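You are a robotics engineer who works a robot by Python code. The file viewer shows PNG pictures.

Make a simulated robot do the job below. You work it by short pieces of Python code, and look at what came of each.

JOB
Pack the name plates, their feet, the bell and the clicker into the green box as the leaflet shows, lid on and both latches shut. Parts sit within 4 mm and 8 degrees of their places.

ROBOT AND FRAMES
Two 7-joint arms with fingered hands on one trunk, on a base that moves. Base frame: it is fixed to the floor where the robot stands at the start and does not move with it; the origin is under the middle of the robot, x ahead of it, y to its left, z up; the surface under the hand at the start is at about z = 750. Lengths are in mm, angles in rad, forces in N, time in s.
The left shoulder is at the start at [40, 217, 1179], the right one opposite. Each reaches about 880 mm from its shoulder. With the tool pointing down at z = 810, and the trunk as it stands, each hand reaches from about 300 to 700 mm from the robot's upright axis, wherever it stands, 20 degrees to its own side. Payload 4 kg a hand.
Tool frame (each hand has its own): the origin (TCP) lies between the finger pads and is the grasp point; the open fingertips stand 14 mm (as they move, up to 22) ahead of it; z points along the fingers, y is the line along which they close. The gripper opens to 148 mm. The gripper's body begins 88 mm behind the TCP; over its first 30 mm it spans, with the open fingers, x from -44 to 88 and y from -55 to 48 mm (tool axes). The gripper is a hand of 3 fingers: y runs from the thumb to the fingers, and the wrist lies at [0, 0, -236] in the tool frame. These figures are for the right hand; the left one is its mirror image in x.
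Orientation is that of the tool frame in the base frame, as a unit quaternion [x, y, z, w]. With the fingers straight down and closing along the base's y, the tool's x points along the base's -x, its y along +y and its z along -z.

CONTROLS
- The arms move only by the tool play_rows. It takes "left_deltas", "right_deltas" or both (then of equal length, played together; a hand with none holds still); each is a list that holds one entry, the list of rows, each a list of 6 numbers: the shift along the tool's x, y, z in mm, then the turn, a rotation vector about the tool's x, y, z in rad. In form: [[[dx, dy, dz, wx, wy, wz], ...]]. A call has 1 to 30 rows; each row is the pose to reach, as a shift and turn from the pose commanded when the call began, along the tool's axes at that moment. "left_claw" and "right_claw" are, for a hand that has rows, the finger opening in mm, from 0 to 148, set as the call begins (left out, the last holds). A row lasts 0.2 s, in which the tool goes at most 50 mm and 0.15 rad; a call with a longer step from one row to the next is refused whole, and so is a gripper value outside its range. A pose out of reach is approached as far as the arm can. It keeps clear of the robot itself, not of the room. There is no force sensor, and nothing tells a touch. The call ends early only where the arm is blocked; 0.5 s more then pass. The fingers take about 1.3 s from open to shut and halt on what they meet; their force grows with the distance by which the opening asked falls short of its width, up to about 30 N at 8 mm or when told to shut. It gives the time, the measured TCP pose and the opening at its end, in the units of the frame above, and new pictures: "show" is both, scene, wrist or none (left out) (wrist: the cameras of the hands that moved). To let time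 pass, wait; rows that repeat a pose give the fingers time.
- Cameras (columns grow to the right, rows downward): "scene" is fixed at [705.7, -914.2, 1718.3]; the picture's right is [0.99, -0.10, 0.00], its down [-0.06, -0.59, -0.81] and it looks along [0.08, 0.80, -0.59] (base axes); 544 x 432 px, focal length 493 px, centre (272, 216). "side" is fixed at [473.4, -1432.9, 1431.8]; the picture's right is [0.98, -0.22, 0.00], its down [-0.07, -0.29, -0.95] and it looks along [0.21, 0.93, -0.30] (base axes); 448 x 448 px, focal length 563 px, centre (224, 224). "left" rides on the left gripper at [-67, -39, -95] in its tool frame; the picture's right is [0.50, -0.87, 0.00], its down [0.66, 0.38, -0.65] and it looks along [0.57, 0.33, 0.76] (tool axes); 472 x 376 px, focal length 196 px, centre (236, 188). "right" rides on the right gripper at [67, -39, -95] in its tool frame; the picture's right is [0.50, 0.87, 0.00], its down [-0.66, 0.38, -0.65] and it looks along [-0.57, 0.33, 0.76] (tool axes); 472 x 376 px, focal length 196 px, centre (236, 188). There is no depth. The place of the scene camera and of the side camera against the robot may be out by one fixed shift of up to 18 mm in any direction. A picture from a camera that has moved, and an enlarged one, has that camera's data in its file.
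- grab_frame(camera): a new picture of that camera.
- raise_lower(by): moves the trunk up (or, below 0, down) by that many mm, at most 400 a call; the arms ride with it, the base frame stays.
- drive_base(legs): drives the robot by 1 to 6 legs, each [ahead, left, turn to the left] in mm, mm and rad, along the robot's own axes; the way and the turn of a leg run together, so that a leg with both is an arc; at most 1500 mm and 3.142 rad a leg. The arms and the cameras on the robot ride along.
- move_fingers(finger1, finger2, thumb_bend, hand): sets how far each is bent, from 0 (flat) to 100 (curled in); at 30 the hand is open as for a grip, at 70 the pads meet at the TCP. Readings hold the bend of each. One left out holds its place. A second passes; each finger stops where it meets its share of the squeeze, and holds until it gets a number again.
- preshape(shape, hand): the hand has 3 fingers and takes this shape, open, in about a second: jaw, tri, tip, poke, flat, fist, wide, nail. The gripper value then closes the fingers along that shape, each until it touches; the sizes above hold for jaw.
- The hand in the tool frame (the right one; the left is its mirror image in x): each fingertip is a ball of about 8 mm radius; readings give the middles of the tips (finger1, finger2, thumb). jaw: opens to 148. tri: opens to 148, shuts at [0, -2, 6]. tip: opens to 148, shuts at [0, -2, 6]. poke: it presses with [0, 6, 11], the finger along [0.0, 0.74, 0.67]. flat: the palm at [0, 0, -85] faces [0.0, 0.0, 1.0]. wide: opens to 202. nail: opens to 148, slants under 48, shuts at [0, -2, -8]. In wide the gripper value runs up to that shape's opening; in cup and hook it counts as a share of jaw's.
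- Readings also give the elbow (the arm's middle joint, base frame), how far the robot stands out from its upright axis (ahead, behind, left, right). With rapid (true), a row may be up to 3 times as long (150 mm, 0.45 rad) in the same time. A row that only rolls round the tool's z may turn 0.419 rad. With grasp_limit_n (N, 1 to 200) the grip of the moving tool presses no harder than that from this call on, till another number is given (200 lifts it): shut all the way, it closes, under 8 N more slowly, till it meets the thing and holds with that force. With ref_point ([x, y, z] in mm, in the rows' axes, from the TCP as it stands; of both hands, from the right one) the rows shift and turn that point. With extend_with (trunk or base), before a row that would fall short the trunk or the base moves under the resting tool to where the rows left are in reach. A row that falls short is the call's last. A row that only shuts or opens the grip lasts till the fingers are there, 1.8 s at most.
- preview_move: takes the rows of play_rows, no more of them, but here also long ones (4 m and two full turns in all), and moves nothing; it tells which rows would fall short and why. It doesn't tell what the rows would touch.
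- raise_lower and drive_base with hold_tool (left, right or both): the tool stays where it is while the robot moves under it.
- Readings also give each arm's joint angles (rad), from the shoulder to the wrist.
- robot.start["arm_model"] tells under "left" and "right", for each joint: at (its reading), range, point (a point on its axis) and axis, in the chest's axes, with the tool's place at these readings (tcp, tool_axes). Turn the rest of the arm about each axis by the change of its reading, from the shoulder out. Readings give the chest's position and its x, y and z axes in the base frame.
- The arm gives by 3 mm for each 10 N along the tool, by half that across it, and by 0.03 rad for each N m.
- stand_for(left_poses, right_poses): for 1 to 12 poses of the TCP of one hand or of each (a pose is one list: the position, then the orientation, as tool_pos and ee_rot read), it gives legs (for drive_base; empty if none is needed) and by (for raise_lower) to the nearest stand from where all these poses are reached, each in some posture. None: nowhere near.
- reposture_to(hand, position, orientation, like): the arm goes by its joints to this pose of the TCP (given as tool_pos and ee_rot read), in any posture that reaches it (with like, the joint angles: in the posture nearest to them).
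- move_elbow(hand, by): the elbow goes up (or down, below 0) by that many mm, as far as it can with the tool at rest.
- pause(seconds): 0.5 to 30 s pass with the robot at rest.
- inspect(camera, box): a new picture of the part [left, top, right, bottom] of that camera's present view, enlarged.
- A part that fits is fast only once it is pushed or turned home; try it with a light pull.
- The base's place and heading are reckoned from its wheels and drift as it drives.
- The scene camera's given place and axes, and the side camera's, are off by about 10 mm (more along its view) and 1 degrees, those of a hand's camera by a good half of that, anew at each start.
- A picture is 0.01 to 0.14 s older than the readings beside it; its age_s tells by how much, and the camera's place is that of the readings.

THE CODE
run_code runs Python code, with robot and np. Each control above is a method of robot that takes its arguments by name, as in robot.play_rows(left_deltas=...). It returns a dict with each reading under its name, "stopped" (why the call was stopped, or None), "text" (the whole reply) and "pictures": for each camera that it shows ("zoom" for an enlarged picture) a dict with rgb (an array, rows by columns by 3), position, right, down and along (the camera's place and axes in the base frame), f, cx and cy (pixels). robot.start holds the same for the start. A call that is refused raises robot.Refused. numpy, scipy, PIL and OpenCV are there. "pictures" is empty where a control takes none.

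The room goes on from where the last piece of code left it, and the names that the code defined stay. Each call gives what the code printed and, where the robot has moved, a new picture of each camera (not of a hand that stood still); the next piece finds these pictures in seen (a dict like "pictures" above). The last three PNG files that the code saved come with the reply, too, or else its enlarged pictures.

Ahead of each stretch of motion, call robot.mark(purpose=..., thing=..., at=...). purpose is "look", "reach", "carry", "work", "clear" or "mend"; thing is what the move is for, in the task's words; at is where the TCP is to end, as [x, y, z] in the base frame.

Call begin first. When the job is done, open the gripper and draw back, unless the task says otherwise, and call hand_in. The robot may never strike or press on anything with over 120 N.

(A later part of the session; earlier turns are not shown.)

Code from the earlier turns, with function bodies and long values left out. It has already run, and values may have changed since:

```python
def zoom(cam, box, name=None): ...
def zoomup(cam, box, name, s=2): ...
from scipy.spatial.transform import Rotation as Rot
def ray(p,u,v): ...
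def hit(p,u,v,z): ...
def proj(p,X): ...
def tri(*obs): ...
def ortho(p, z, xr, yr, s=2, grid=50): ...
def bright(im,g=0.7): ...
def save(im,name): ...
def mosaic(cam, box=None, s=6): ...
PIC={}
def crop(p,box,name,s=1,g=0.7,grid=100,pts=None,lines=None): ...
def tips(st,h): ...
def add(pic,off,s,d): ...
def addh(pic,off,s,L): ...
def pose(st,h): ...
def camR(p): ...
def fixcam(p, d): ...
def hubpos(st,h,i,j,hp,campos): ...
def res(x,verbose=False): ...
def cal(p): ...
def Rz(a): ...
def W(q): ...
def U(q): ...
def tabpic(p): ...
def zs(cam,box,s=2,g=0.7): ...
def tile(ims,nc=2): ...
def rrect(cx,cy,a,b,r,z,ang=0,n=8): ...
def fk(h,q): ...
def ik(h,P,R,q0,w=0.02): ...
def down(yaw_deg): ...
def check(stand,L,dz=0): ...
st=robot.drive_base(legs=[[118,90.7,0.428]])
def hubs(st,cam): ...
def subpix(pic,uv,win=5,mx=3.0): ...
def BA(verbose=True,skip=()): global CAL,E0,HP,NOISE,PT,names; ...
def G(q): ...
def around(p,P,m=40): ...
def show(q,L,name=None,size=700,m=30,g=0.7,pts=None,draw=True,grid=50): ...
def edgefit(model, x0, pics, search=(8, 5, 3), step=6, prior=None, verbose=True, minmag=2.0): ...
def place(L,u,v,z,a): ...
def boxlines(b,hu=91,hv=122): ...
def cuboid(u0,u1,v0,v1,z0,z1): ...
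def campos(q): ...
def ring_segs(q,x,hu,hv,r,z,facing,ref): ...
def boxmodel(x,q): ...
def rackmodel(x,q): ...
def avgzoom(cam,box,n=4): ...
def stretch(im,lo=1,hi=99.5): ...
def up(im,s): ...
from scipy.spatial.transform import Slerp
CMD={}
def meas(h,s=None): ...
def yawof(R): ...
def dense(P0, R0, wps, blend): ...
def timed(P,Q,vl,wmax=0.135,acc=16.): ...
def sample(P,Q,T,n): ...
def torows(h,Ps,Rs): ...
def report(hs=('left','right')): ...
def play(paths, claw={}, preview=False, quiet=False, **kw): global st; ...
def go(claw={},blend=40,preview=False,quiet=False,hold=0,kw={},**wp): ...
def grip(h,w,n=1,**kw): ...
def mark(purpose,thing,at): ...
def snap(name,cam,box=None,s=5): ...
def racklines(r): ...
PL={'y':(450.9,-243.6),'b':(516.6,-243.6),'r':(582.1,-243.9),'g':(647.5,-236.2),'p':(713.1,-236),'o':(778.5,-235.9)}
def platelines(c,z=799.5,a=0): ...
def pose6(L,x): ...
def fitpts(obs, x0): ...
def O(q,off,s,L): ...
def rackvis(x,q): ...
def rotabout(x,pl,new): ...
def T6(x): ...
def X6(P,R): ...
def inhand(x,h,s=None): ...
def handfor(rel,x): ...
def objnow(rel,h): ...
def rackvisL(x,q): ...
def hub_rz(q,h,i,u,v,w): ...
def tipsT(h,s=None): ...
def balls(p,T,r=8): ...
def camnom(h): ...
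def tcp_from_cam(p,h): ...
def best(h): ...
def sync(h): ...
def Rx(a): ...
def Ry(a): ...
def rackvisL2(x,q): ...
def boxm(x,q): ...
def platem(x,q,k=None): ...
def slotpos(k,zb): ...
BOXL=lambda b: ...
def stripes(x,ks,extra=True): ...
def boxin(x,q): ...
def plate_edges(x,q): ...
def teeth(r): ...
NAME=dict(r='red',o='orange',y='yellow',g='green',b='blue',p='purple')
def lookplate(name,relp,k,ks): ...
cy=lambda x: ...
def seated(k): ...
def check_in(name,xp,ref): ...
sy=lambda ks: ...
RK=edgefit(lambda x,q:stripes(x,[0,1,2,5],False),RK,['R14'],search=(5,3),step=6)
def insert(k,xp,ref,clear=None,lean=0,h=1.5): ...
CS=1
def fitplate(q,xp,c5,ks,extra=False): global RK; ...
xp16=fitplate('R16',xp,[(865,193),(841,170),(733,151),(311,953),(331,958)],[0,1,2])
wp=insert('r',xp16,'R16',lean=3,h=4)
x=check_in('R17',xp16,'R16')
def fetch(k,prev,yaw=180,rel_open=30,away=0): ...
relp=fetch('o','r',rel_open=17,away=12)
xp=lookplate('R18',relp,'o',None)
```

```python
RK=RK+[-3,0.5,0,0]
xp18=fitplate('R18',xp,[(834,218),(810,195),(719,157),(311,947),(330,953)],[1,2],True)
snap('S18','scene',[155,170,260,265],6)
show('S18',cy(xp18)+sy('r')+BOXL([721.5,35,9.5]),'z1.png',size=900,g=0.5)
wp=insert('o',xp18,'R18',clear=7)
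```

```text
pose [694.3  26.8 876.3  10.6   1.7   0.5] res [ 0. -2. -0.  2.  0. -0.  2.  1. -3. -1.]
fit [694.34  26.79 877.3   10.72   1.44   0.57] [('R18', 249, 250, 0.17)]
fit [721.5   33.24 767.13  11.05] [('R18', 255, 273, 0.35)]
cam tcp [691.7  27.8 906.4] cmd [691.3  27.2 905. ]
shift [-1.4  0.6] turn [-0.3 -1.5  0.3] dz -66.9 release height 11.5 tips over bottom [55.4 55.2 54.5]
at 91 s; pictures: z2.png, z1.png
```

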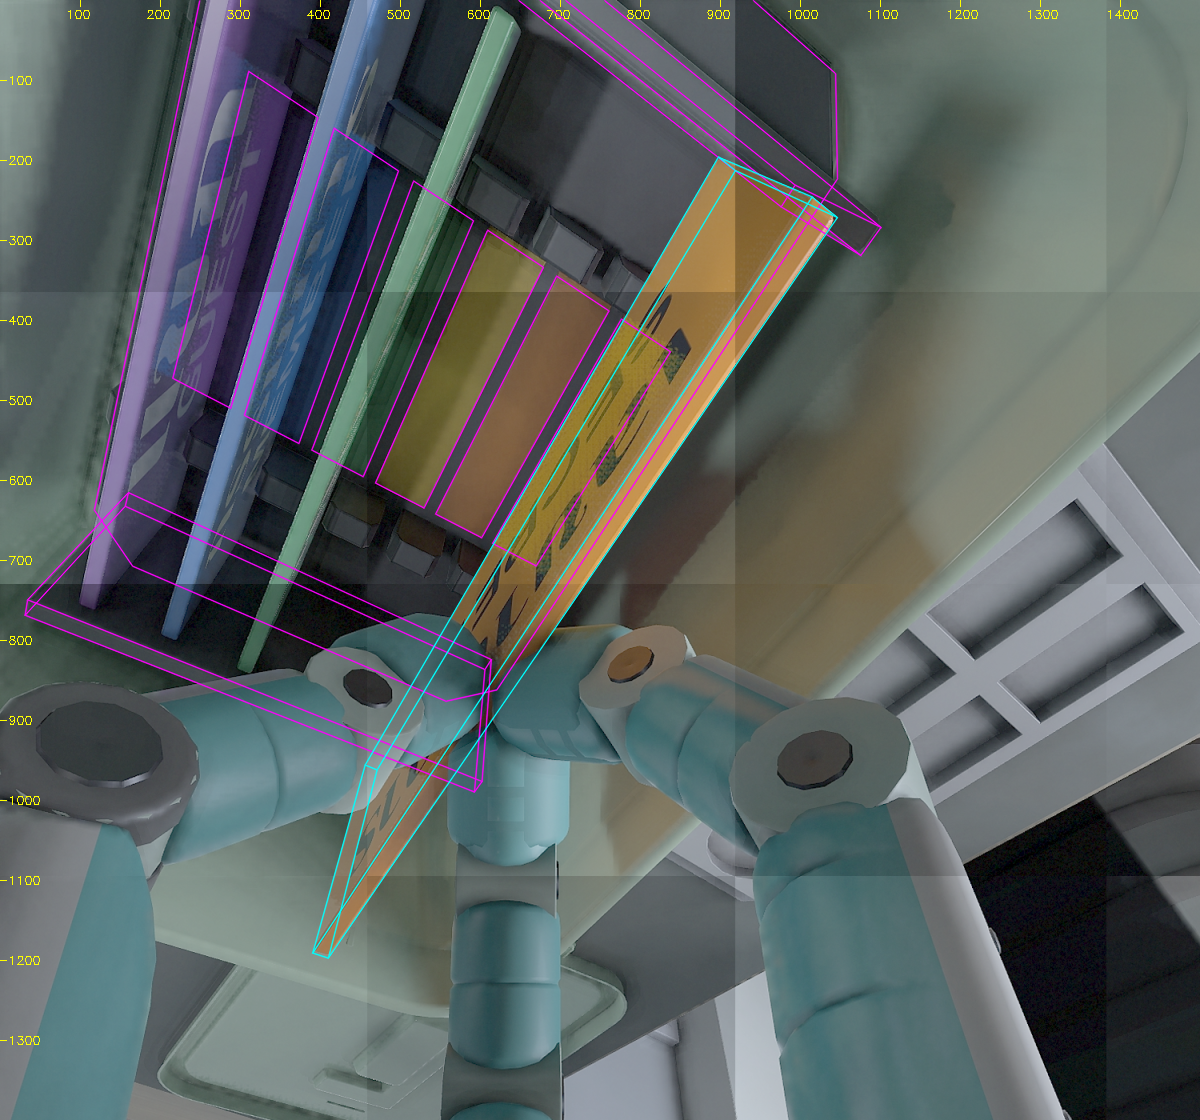

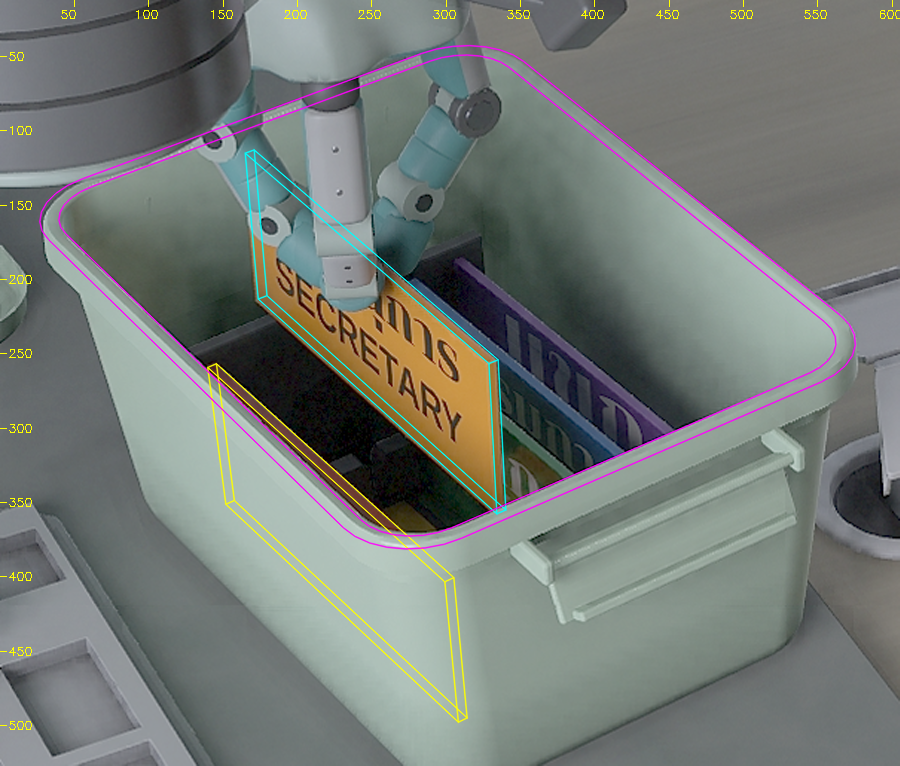

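```python
y=edgefit(lambda x,q:stripes([x[0],x[1],765.8,x[2]],[1,2],True),RK[[0,1,3]],['R18'],search=(5,3),step=6); RK=np.array([y[0],y[1],765.8,y[2]])
wp=insert('o',xp18,'R18',clear=7.5)
mark('carry','orange name plate',wp[-1][0])
go(right=wp,blend=3)
x=check_in('R19',xp18,'R18'); print('bottom',x[:3]+T6(x)[1]@[0,0,-29.5],'slot',slotpos('o',RK[2]+3-29.5))
```

```text
fit [721.4   33.12  11.04] [('R18', 243, 272, 0.31)]
shift [-1.5  0.5] turn [-0.3 -1.5  0.3] dz -67.7 release height 12.0 tips over bottom [55.4 55.2 54.5]
7 rows
right at [688.5  26.9 838.3] yaw -169.1 z-axis [ 0.023  0.004 -1.   ] off [-0.2 -1.6 -0.3] [0.1 0.  0.2] open 11.8 bend [71.0, 72.0, 67.0] 
   tips [[5.8, 3.7, 3.1], [-5.2, 3.6, 3.2], [0.2, -11.3, 4.3]] q [1.461, 0.318, -1.747, 1.388, -2.133, 1.587, 0.492] elbow [ 538.9 -209.5 1141.3]
t 93.3 stopped None chest z 1185.4
[692.3  26.1 808.2  11.3  -0.1  -0. ]
bottom [692.4  26.1 778.7] slot [692.1  27.4 768.8]
at 93 s; pictures: scene, right, side, z1.png
```

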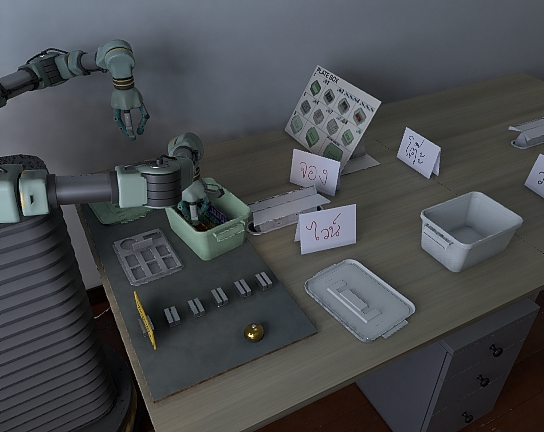

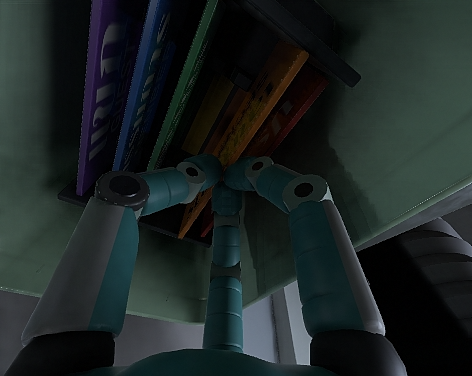

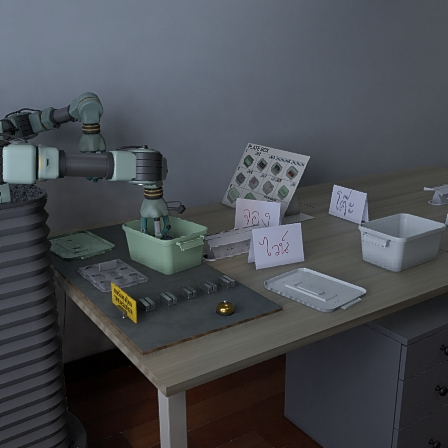

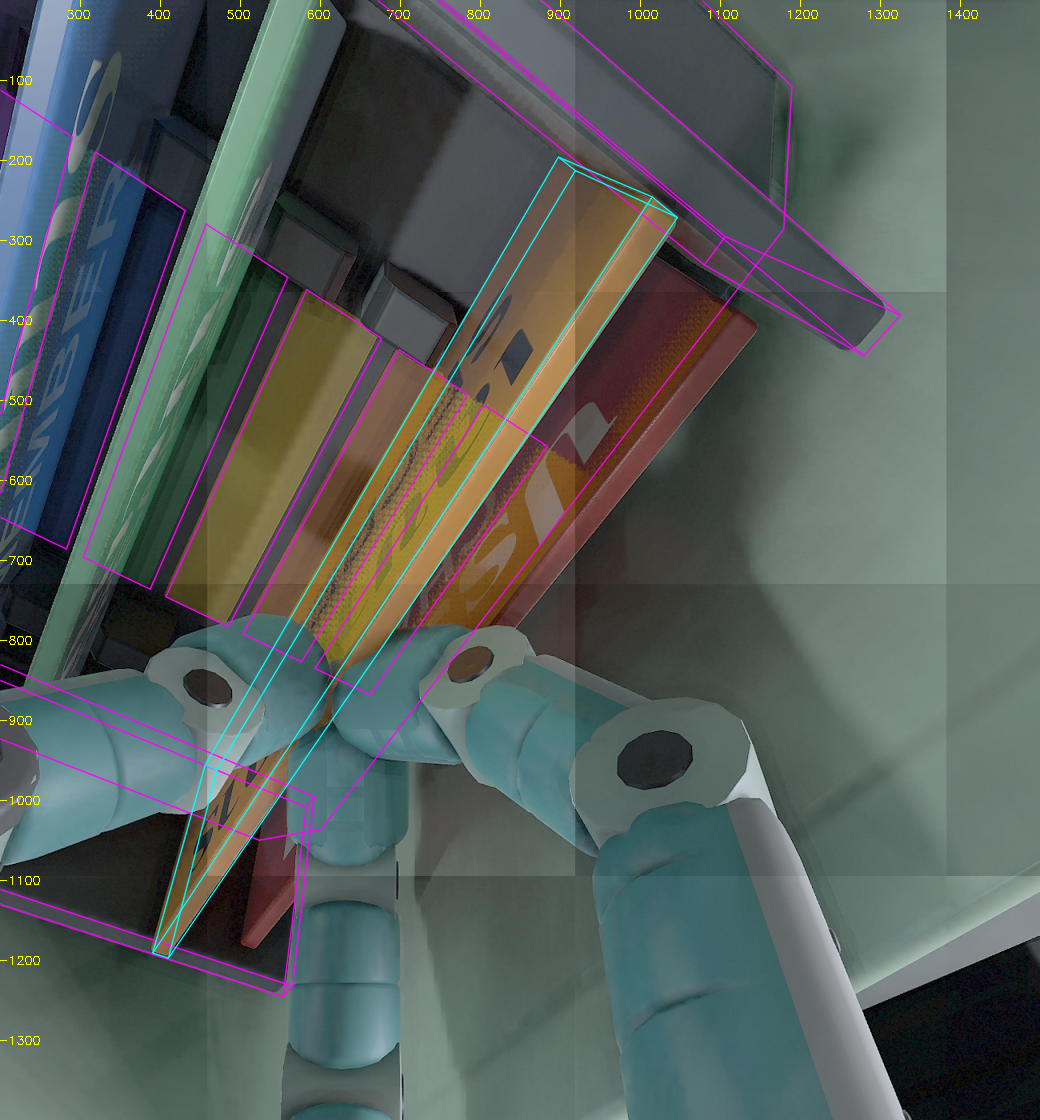

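```python
P,R=CMD['right']
rows=torows('right',[np.array(p,float) for p in [[P[0],P[1],935],[447,-245,915],[447,-245,830],[447,-245,960]]],[R]+[down(180)]*3)
txt=robot.preview_move(right_deltas=[rows])['text']; print(txt)
if txt.startswith('every row'):
    relp=fetch('y','o',rel_open=19)
    xp=lookplate('R20',relp,'y',None)
    crop(G('R20'),[0,0,1500,1400],'z1.png',0.8,0.5,100,lines=racklines(RK)+cy(xp)+sy('gbpro'))
```

```text
every row is in reach
right fingertips at the last pose, as now bent (base frame): [[505.0, -72.0, 957.0], [501.0, -62.0, 957.0], [517.0, -61.0, 956.0]]
1 rows
right at [ 449.1 -245.4  830.2] yaw 179.9 z-axis [ 0.  0. -1.] off [ 2.3 -0.3 -0.3] [ 0.   0.  -0.1] open 8.2 bend [71.0, 71.0, 68.0] 
   tips [[6.8, 5.2, 3.2], [-4.9, 5.3, 4.1], [0.1, -10.9, 5.2]] q [1.398, 1.299, -1.873, 2.381, -2.407, 1.532, 0.757] elbow [ 322.1 -480.5 1155.2]
t 100.6 stopped None chest z 1185.5
16 rows
right at [708.2  29.6 902.6] yaw -169.1 z-axis [ 0.  0. -1.] off [-0.2 -1.  -2.4] [ 0.   0.  -0.2] open 8.1 bend [70.0, 70.0, 68.0] 
   tips [[6.9, 6.5, 2.9], [-7.3, 5.0, 5.7], [-0.4, -11.2, 6.7]] q [1.576, 0.286, -1.724, 1.297, -2.049, 1.709, 0.356] elbow [ 544.2 -198.2 1178.9]
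t 105.4 stopped None chest z 1182.8
at 105 s; pictures: scene, right, side, z1.png
```

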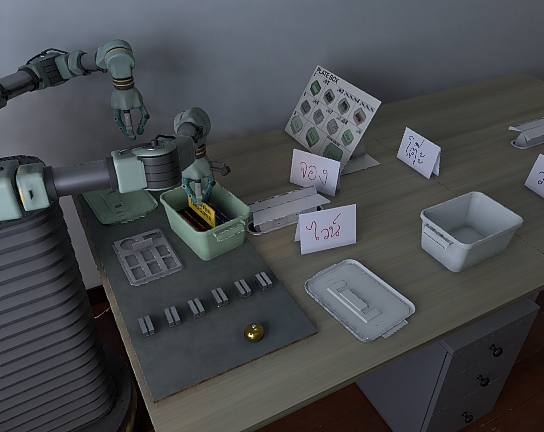

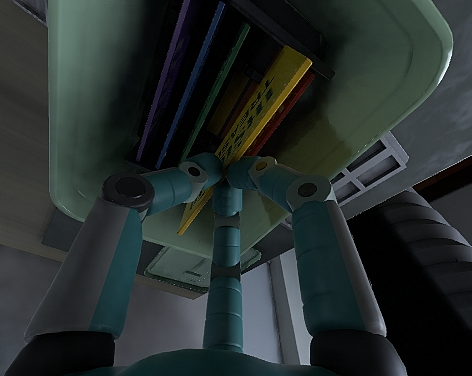

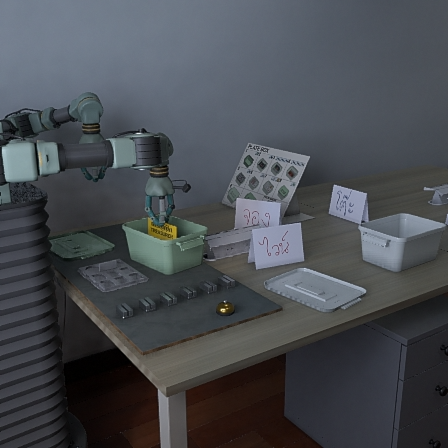

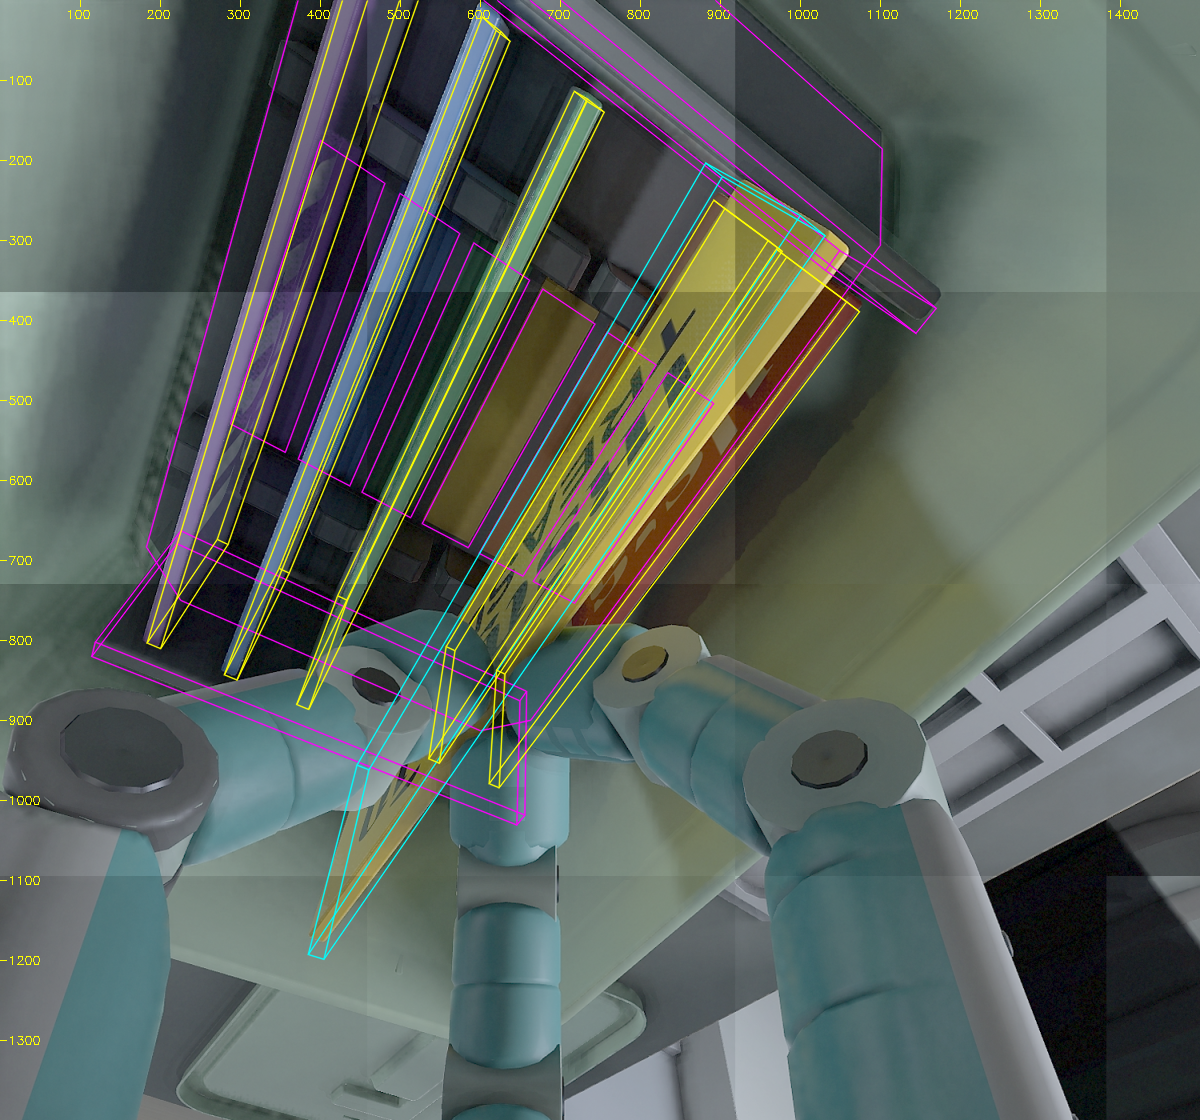

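```python
def fitplate2(q,xp,c5):
    s=CS
    obs=O(q,(0,0),0.8,[(p,*c) for p,c in zip([(-s*1.66,-74.2,29.5),(s*1.66,-74.2,29.5),(s*1.66,-74.2,-29.5),(s*1.66,74.2,29.5),(-s*1.66,74.2,29.5)],c5)])
    x=fitpts(obs,xp); return edgefit(plate_edges,x,[q],search=(8,4,3),prior=[2,2,1.5,2,3,2])
xp20=fitplate2('R20',xp,[(850,249),(826,225),(741,180),(311,937),(327,944)])
def m20(x,q):
    r=[x[0],x[1],765.3,x[2]]
    return stripes(r,[2],False)+place([np.array([[-50,82,65.5],[55,82,65.5]])[:,:]*1.0,np.array([[-55,-82,65.5],[10,-82,65.5]]),np.array([[-37.8+8-0,-30,3],[-37.8+8,0,3]])*[1,1,1]+[8,0,0]][1:2],*r)
y=edgefit(m20,RK[[0,1,3]]+[0,-1,0],['R20'],search=(7,4,3),step=5,prior=[2,2,0.5]); RK=np.array([y[0],y[1],765.3,y[2]])
print('cam tcp',tcp_from_cam(PIC['R20'],'right')[0],'cmd',CMD['right'][0])
crop(G('R20'),[0,0,1500,1400],'z2.png',0.8,0.5,100,lines=racklines(RK)+cy(xp20))
wp=insert('y',xp20,'R20',clear=8)
```

```text
pose [709.6  27.  871.4   9.5   3.   -0.6] res [-1. -3.  1.  2.  0. -0.  1.  1. -1. -1.]
fit [710.21  27.   872.42   9.17   2.63  -0.93] [('R20', 247, 250, 0.23)]
fit [722.17  31.5   11.04] [('R20', 183, 184, 0.14)]
cam tcp [709.3  27.9 903.5] cmd [708.4  30.6 905. ]
shift [3.4 3.3] turn [ 1.4 -2.4  1.9] dz -62.8 release height 12.6 tips over bottom [57.2 54.7 54.4]
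at 105 s; pictures: z2.png
```

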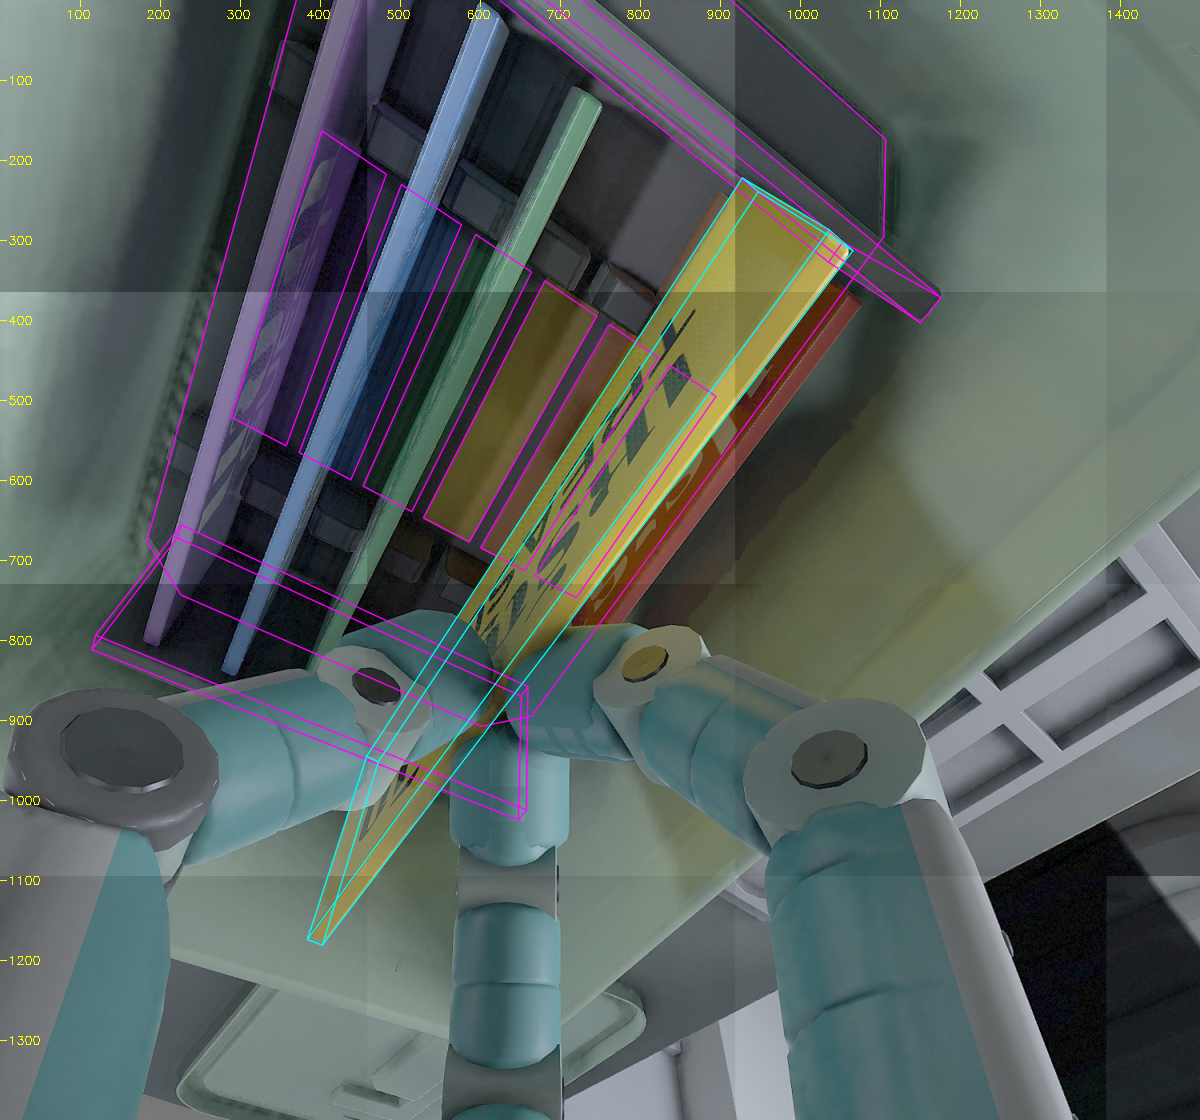

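```python
CMD['right']=(tcp_from_cam(PIC['R20'],'right')[0]-[0.6,0,-0.3],CMD['right'][1])
mark('carry','yellow name plate',wp[-1][0])
go(right=wp,blend=3)
x=check_in('R21',xp20,'R20'); print('bottom',x[:3]+T6(x)[1]@[0,0,-29.5],'slot',slotpos('y',RK[2]+3-29.5))
```

```text
8 rows
right at [710.5  31.2 842.2] yaw -167.2 z-axis [ 0.046  0.021 -0.999] off [0.3 1.5 1.4] [-0.2 -0.1  0. ] open 8.1 bend [69.0, 70.0, 68.0] 
   tips [[9.2, 6.6, 4.8], [-7.3, 5.0, 5.7], [-0.4, -11.2, 6.7]] q [1.464, 0.293, -1.73, 1.3, -2.119, 1.571, 0.401] elbow [ 540.4 -200.3 1141.5]
t 107.6 stopped None chest z 1182.8
[714.1  30.4 811.5  11.1  -0.1  -0.3]
bottom [714.2  30.3 782. ] slot [712.4  29.6 768.3]
at 108 s; pictures: scene, right, side, z1.png
```

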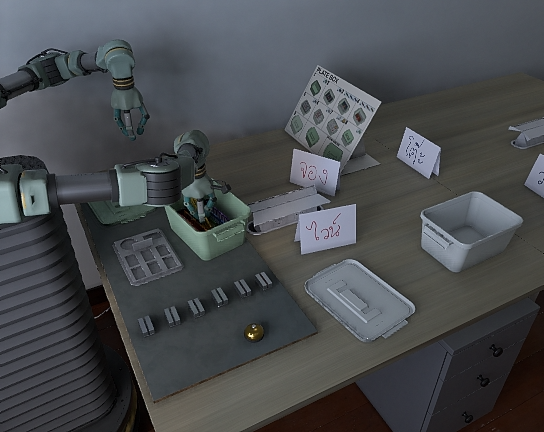

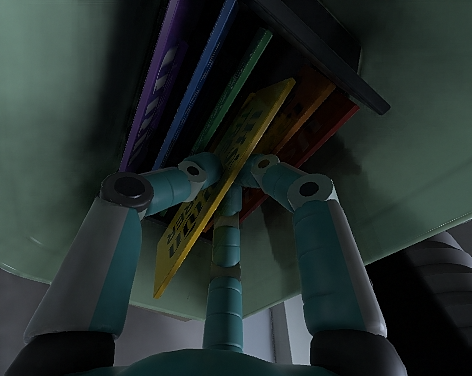

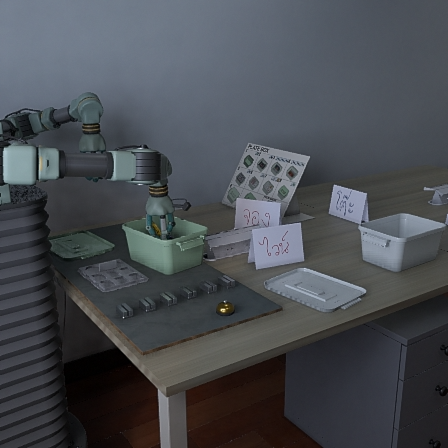

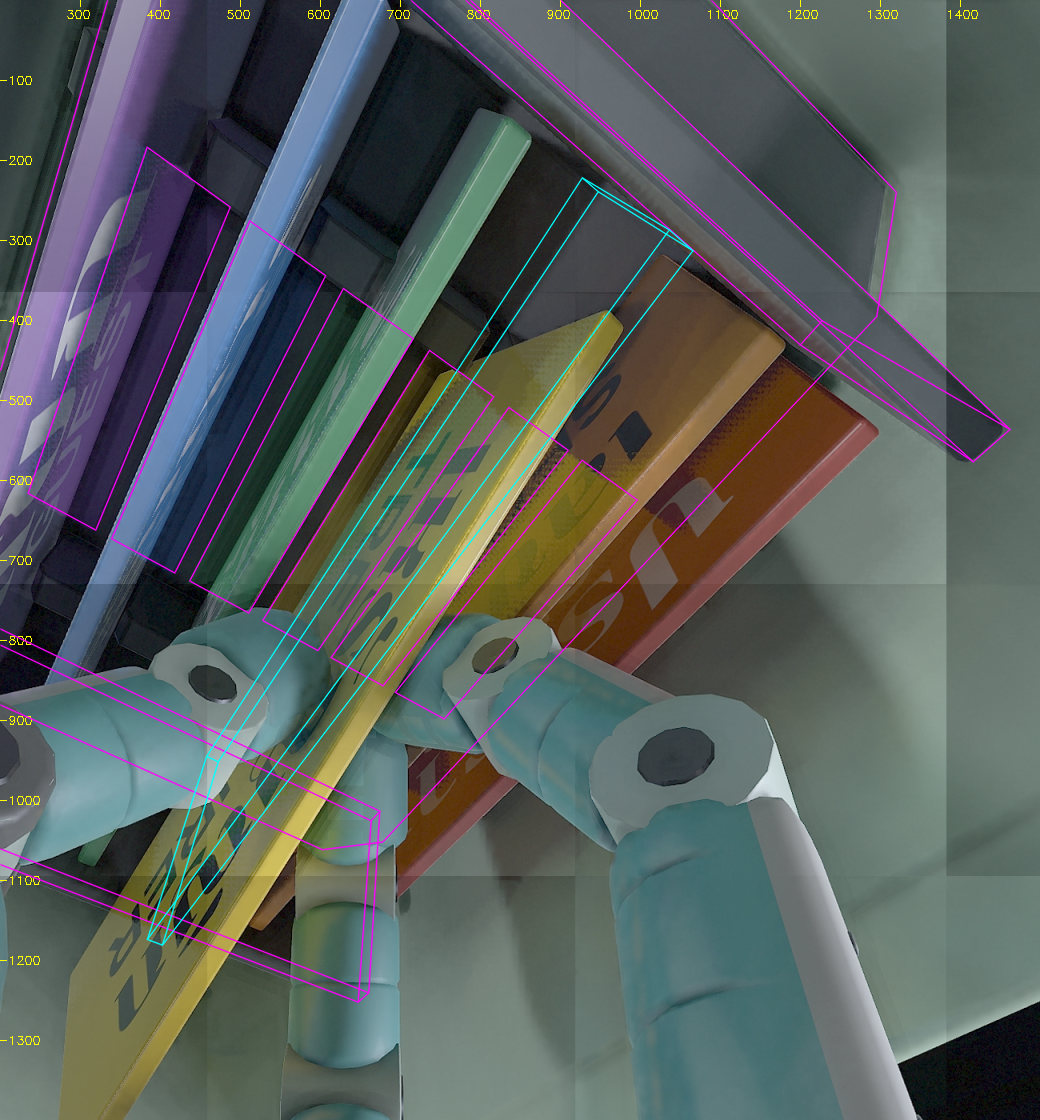

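```python
snap('R21','right',[100,0,400,330],5); snap('S21','scene',[155,170,260,265],6); snap('D21','side',[120,195,215,270],6)
crop(G('R21'),[0,0,1500,1650],'z1.png',0.8,0.5,100)
save(tile([crop(G('S21'),[0,0,630,570],None,1.4,0.5,50),crop(G('D21'),[0,0,570,450],None,1.4,0.5,50)]),'z2.png')
```

```text
at 108 s; pictures: z1.png, z2.png
```

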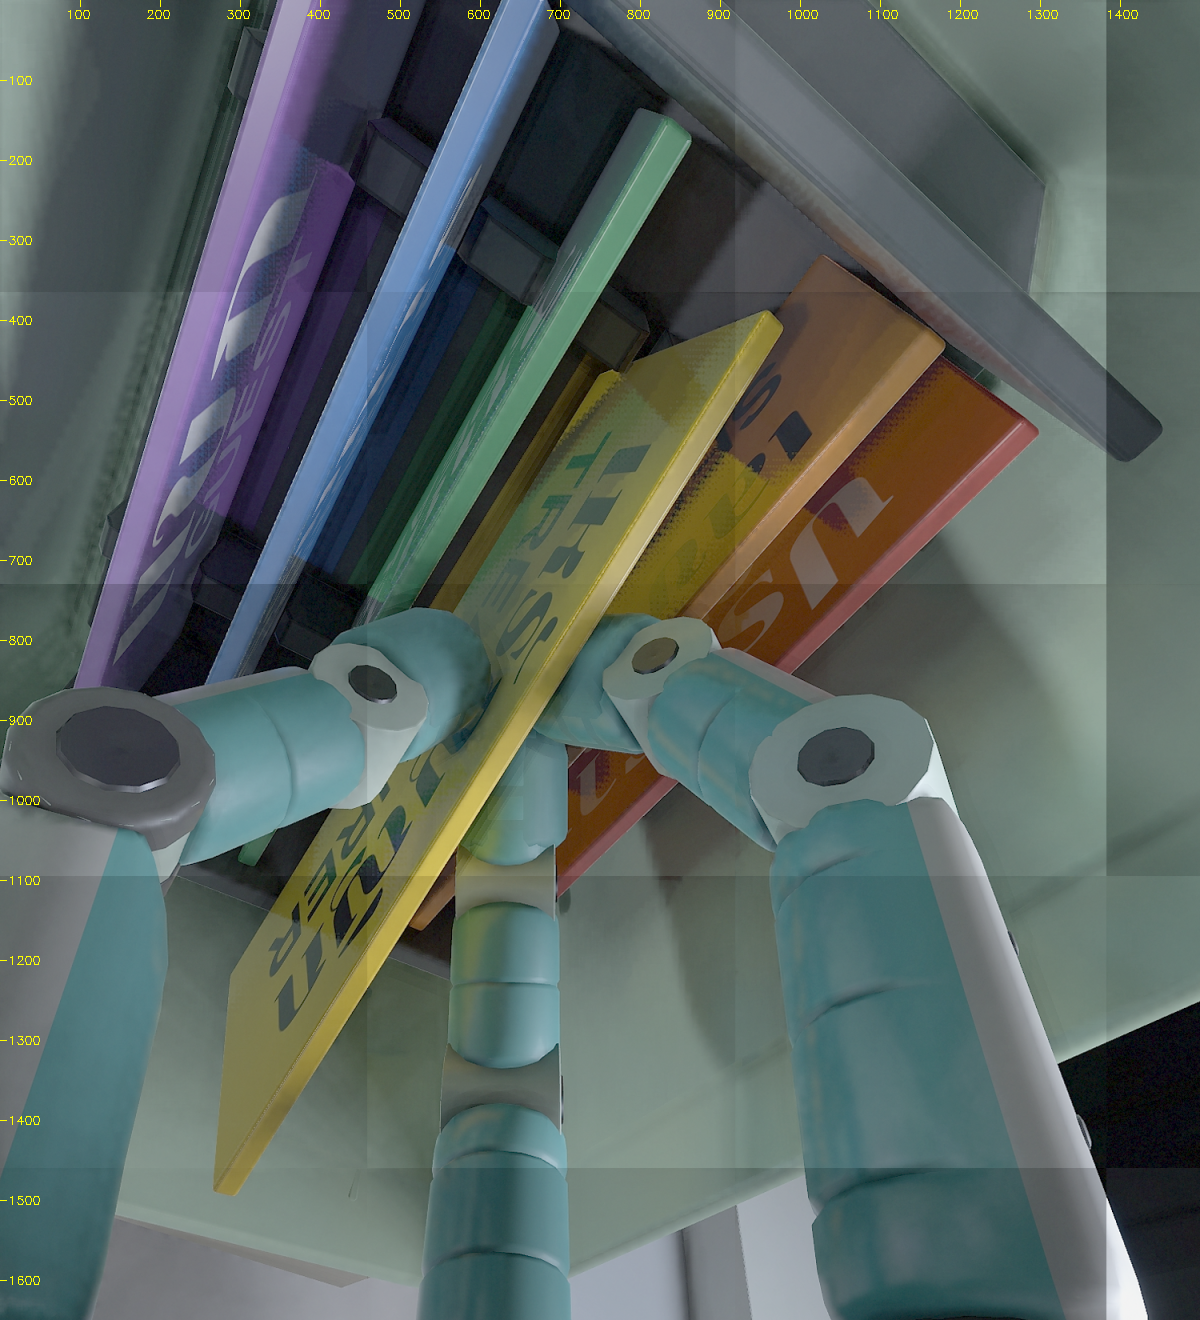

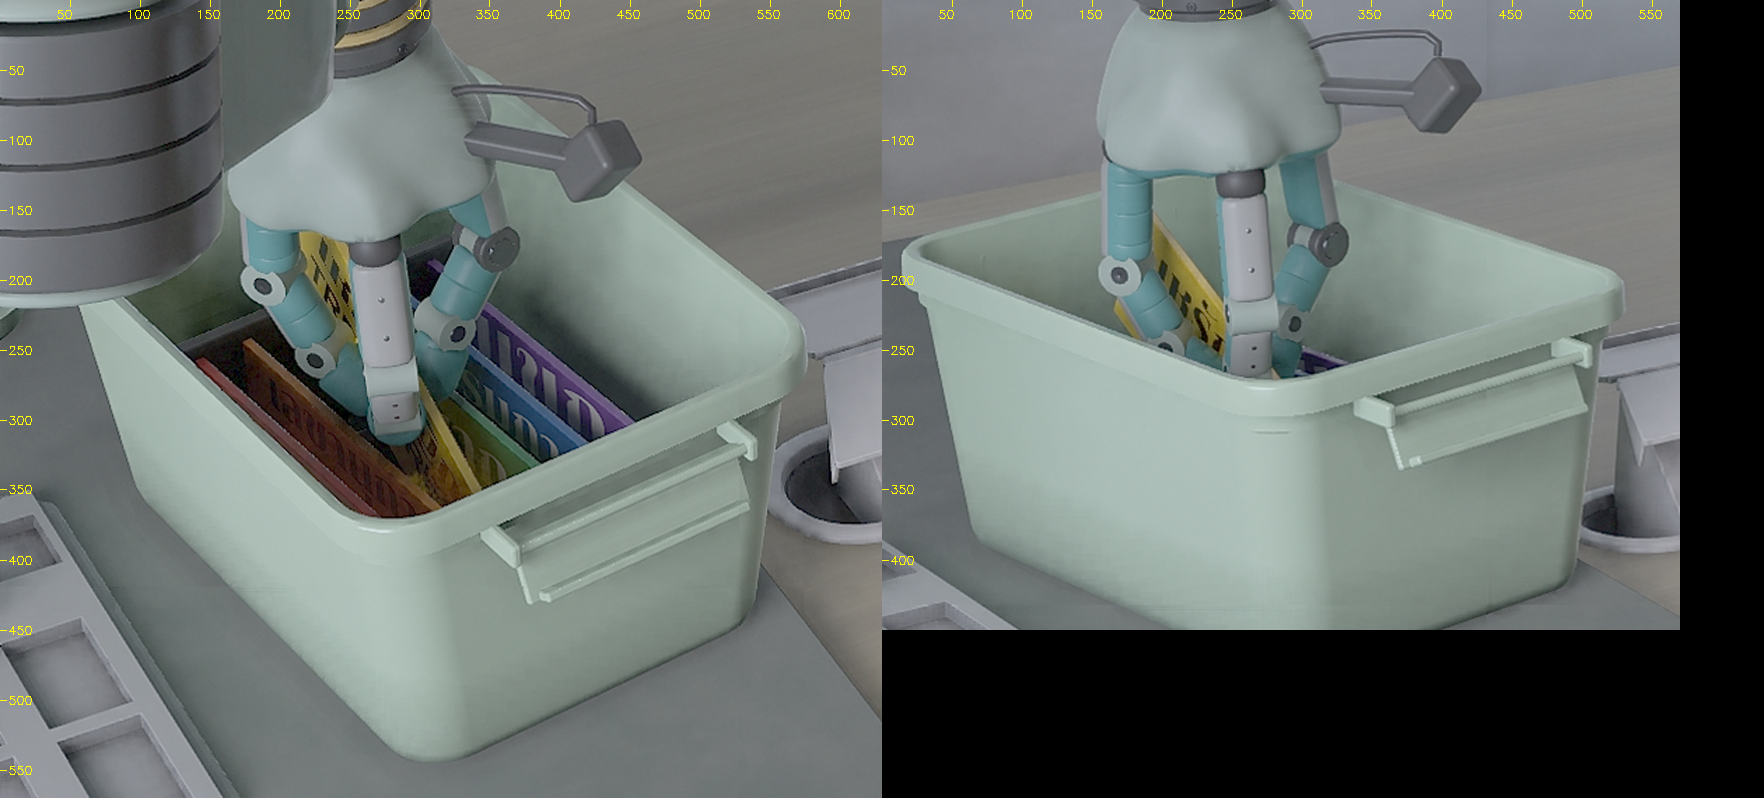

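```python
obs=O('R21',(0,0),0.8,[((-1.66,-74.2,29.5),784,323),((1.66,-74.2,29.5),766,310),((1.66,-74.2,-29.5),598,374),((1.66,74.2,29.5),214,1189),((-1.66,74.2,29.5),236,1196),((1.66,74.2,-29.5),231,973)])
x21=fitpts(obs,[712,42,822,11,0,28])
p,r=T6(x21); RKm=Rz(np.radians(RK[3]))
loc=lambda X:(np.atleast_2d(X)-[RK[0],RK[1],RK[2]+3])@RKm
print('corners in rack frame',loc(pose6([[[0,-74.2,-29.5],[0,74.2,-29.5],[0,74.2,29.5],[0,-74.2,29.5]]],x21)[0]))
P,R=tcp_from_cam(PIC['R21'],'right'); T=P+np.array(st['right_fingertips'])@R.T
print('tips in plate',(T-p)@r,'tips in rack',loc(T))
# ends of seated plates and walls as seen in R20, R18, R14 (intersect with top planes)
for q,L in [('R20',[('g near',592,97),('b near',497,18),('b far',229,672),('p far',151,642),('wallA end',95,649)]),('R18',[('g near',511,23),('g far',247,669),('b far',172,635),('p far',90,605)]),('R14',[('g near',526,13),('g far',798,667),('b near',421,86)])]:
    print(q,[(n,loc(hit(G(q),a/0.8,b/0.8,RK[2]+3+(63 if 'wall' in n else 59)))[0][:2].round(1).tolist()) for n,a,b in L])
```

```text
pose [713.2  45.2 831.    5.   -3.4  30.2] res [-2.  4.  1. -1.  1. -1.  1.  1. -1. -2. -0.  2.]
corners in rack frame [[ -7.7 -34.3   0.1]
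 [  1.5  93.7  74.5]
 [ -4.6  64.6 125.4]
 [-13.8 -63.5  51. ]]
tips in plate [[ -7.4 -17.6  18. ]
 [ -8.   -3.6   9.2]
 [  9.   -8.2  10.4]] tips in rack [[-16.4  -8.2  69. ]
 [-15.3   8.4  68.4]
 [  1.1   2.   68.1]]
R20 [('g near', [10.6, -73.1]), ('b near', [29.0, -73.5]), ('b far', [30.3, 74.8]), ('p far', [50.3, 75.5]), ('wallA end', [61.4, 81.4])]
R18 [('g near', [8.7, -70.7]), ('g far', [9.8, 77.8]), ('b far', [29.8, 76.7]), ('p far', [49.8, 77.8])]
R14 [('g near', [10.8, -71.2]), ('g far', [13.2, 75.5]), ('b near', [30.8, -72.4])]
at 108 s; pictures: none, as the robot has not moved
```

```python
mark('mend','yellow name plate',CMD['right'][0])
grip('right',20)
snap('R22','right',[100,0,400,330],5)
crop(G('R22'),[0,0,1500,1650],'z1.png',0.8,0.5,100,lines=cy(x21))
```

```text
1 rows
right at [710.5  32.3 841.6] yaw -167.2 z-axis [ 0.044  0.019 -0.999] off [0.3 2.6 0.8] [-0.3 -0.   0. ] open 19.8 bend [65.0, 65.0, 65.0] 
   tips [[15.2, 8.4, 5.1], [-14.1, 8.9, 5.7], [-0.1, -17.2, 6.1]] q [1.463, 0.291, -1.731, 1.3, -2.119, 1.569, 0.401] elbow [ 541.5 -200.1 1139.9]
t 108.7 stopped None chest z 1182.8
at 109 s; pictures: scene, right, side, z1.png
```

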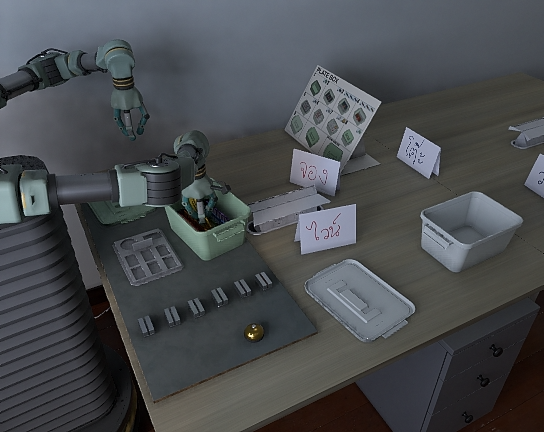

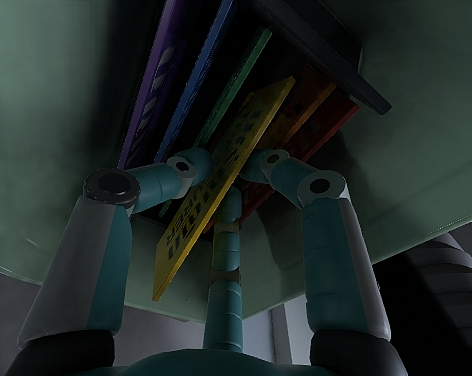

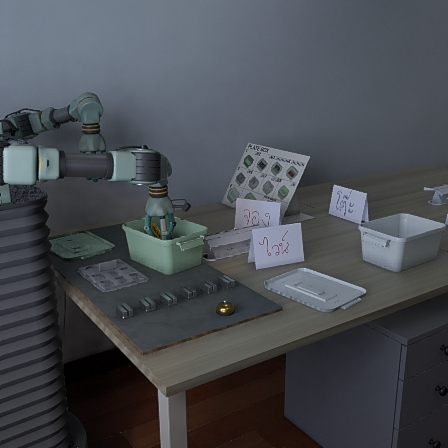

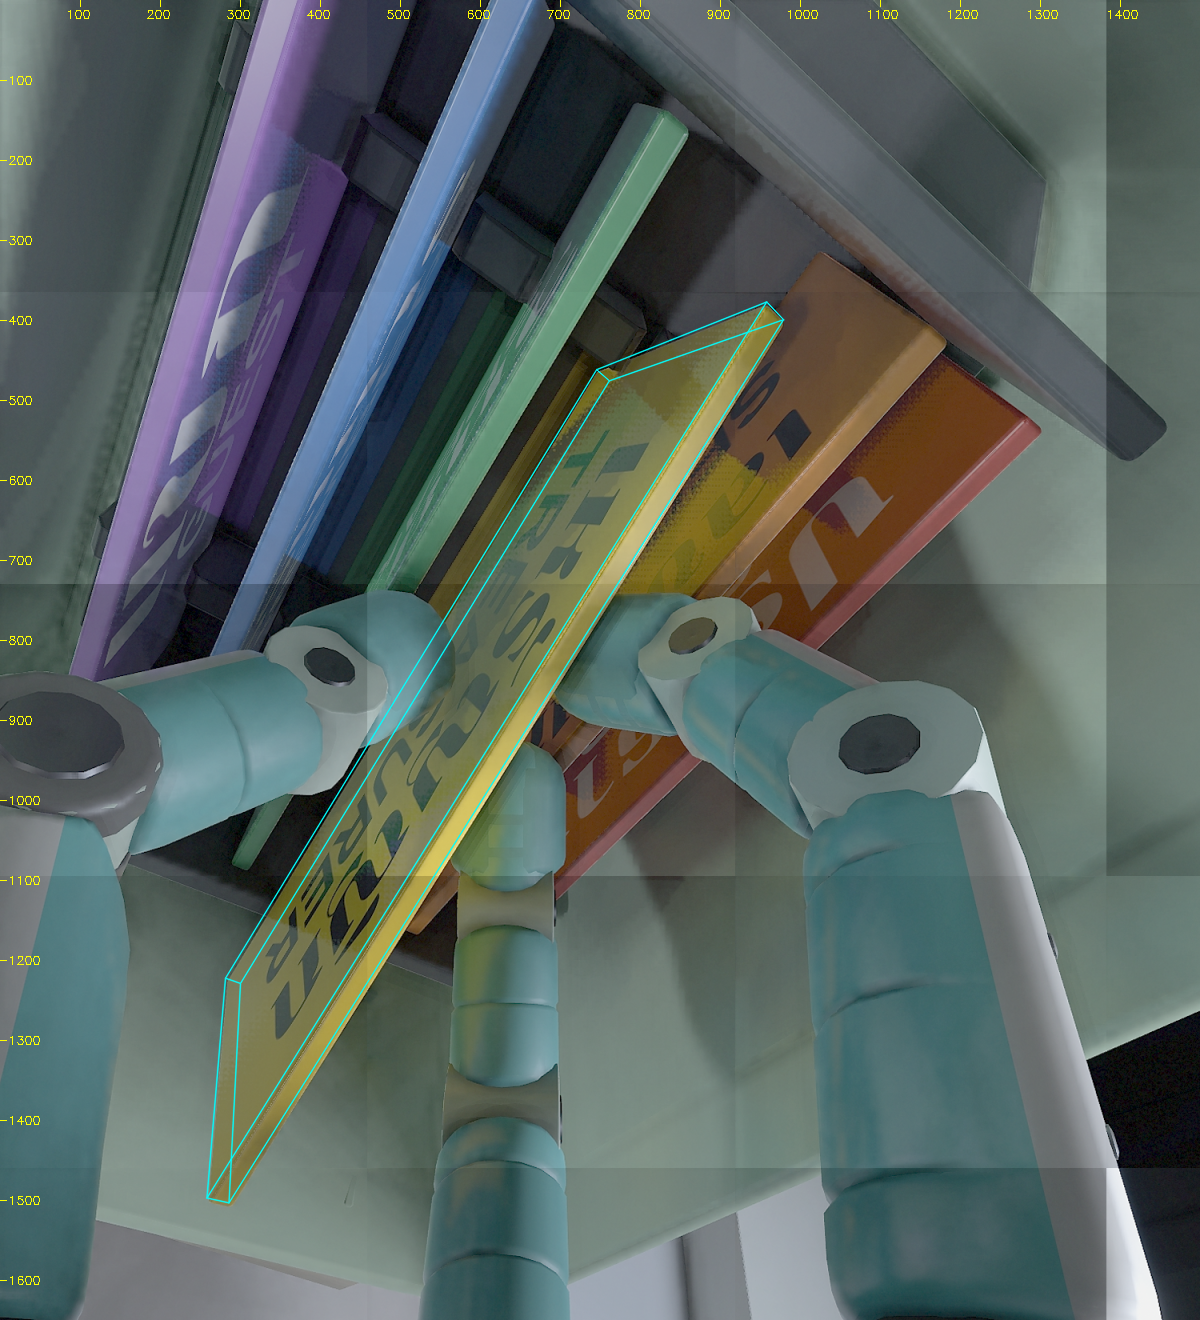

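```python
CMD['right']=(tcp_from_cam(PIC['R21'],'right')[0],best('right')[1])
p,r=T6(x21); Rg=r@Rx(-10)@down(180); Pg=p+r@[0,0,23]-Rg@[0,-3.3,5]
print(Pg,Rg[:,2],yawof(Rg))
mark('mend','yellow name plate',Pg)
go(right=[(Pg,Rg,20)],quiet=True)
grip('right',7.5)
relY=(Rg.T@(p-Pg),Rg.T@r)
tgt=slotpos('y',846)+Rz(np.radians(RK[3]))@[0,-1.8,0]
P1,R1=handfor(relY,np.r_[p+[0,-6,26],x21[3:5],24]); P2,R2=handfor(relY,np.r_[tgt,RK[3],0,0])
mark('mend','yellow name plate',P2)
go(right=[(P1,R1,25),(P2,R2,30)],blend=12)
snap('R23','right',[100,0,400,300],5)
P,R=tcp_from_cam(PIC['R23'],'right'); xp=X6(P+R@relY[0],R@relY[1])
crop(G('R23'),[0,0,1500,1500],'z1.png',0.8,0.5,100,lines=racklines(RK)+cy(xp))
```

```text
[709.6  31.5 855.4] [ 0.   0.3 -0.9] -175.03664859958386
1 rows
right at [708.3  31.7 853.9] yaw -174.9 z-axis [ 0.025  0.349 -0.937] off [-1.3  0.2 -1.5] [0.1 0.  0.1] open 9.2 bend [71.0, 71.0, 68.0] 
   tips [[6.5, 3.6, 3.0], [-6.0, 4.8, 2.6], [0.0, -10.2, 4.9]] q [1.337, 0.475, -1.51, 1.395, -1.979, 1.393, 0.442] elbow [ 517.2 -264.3 1108.2]
t 112.6 stopped None chest z 1182.8
8 rows
right at [708.1  28.9 902.1] yaw -168.9 z-axis [ 0.033 -0.17  -0.985] off [-1.3  0.9 -1.3] [0.  0.  0.1] open 9.2 bend [70.0, 71.0, 67.0] 
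   tips [[8.4, 3.6, 4.4], [-6.4, 3.9, 4.0], [0.0, -11.0, 5.3]] q [1.628, 0.19, -1.836, 1.264, -2.103, 1.785, 0.375] elbow [ 545.  -163.6 1198.3]
t 114.8 stopped None chest z 1182.8
at 115 s; pictures: scene, right, side, z1.png
```

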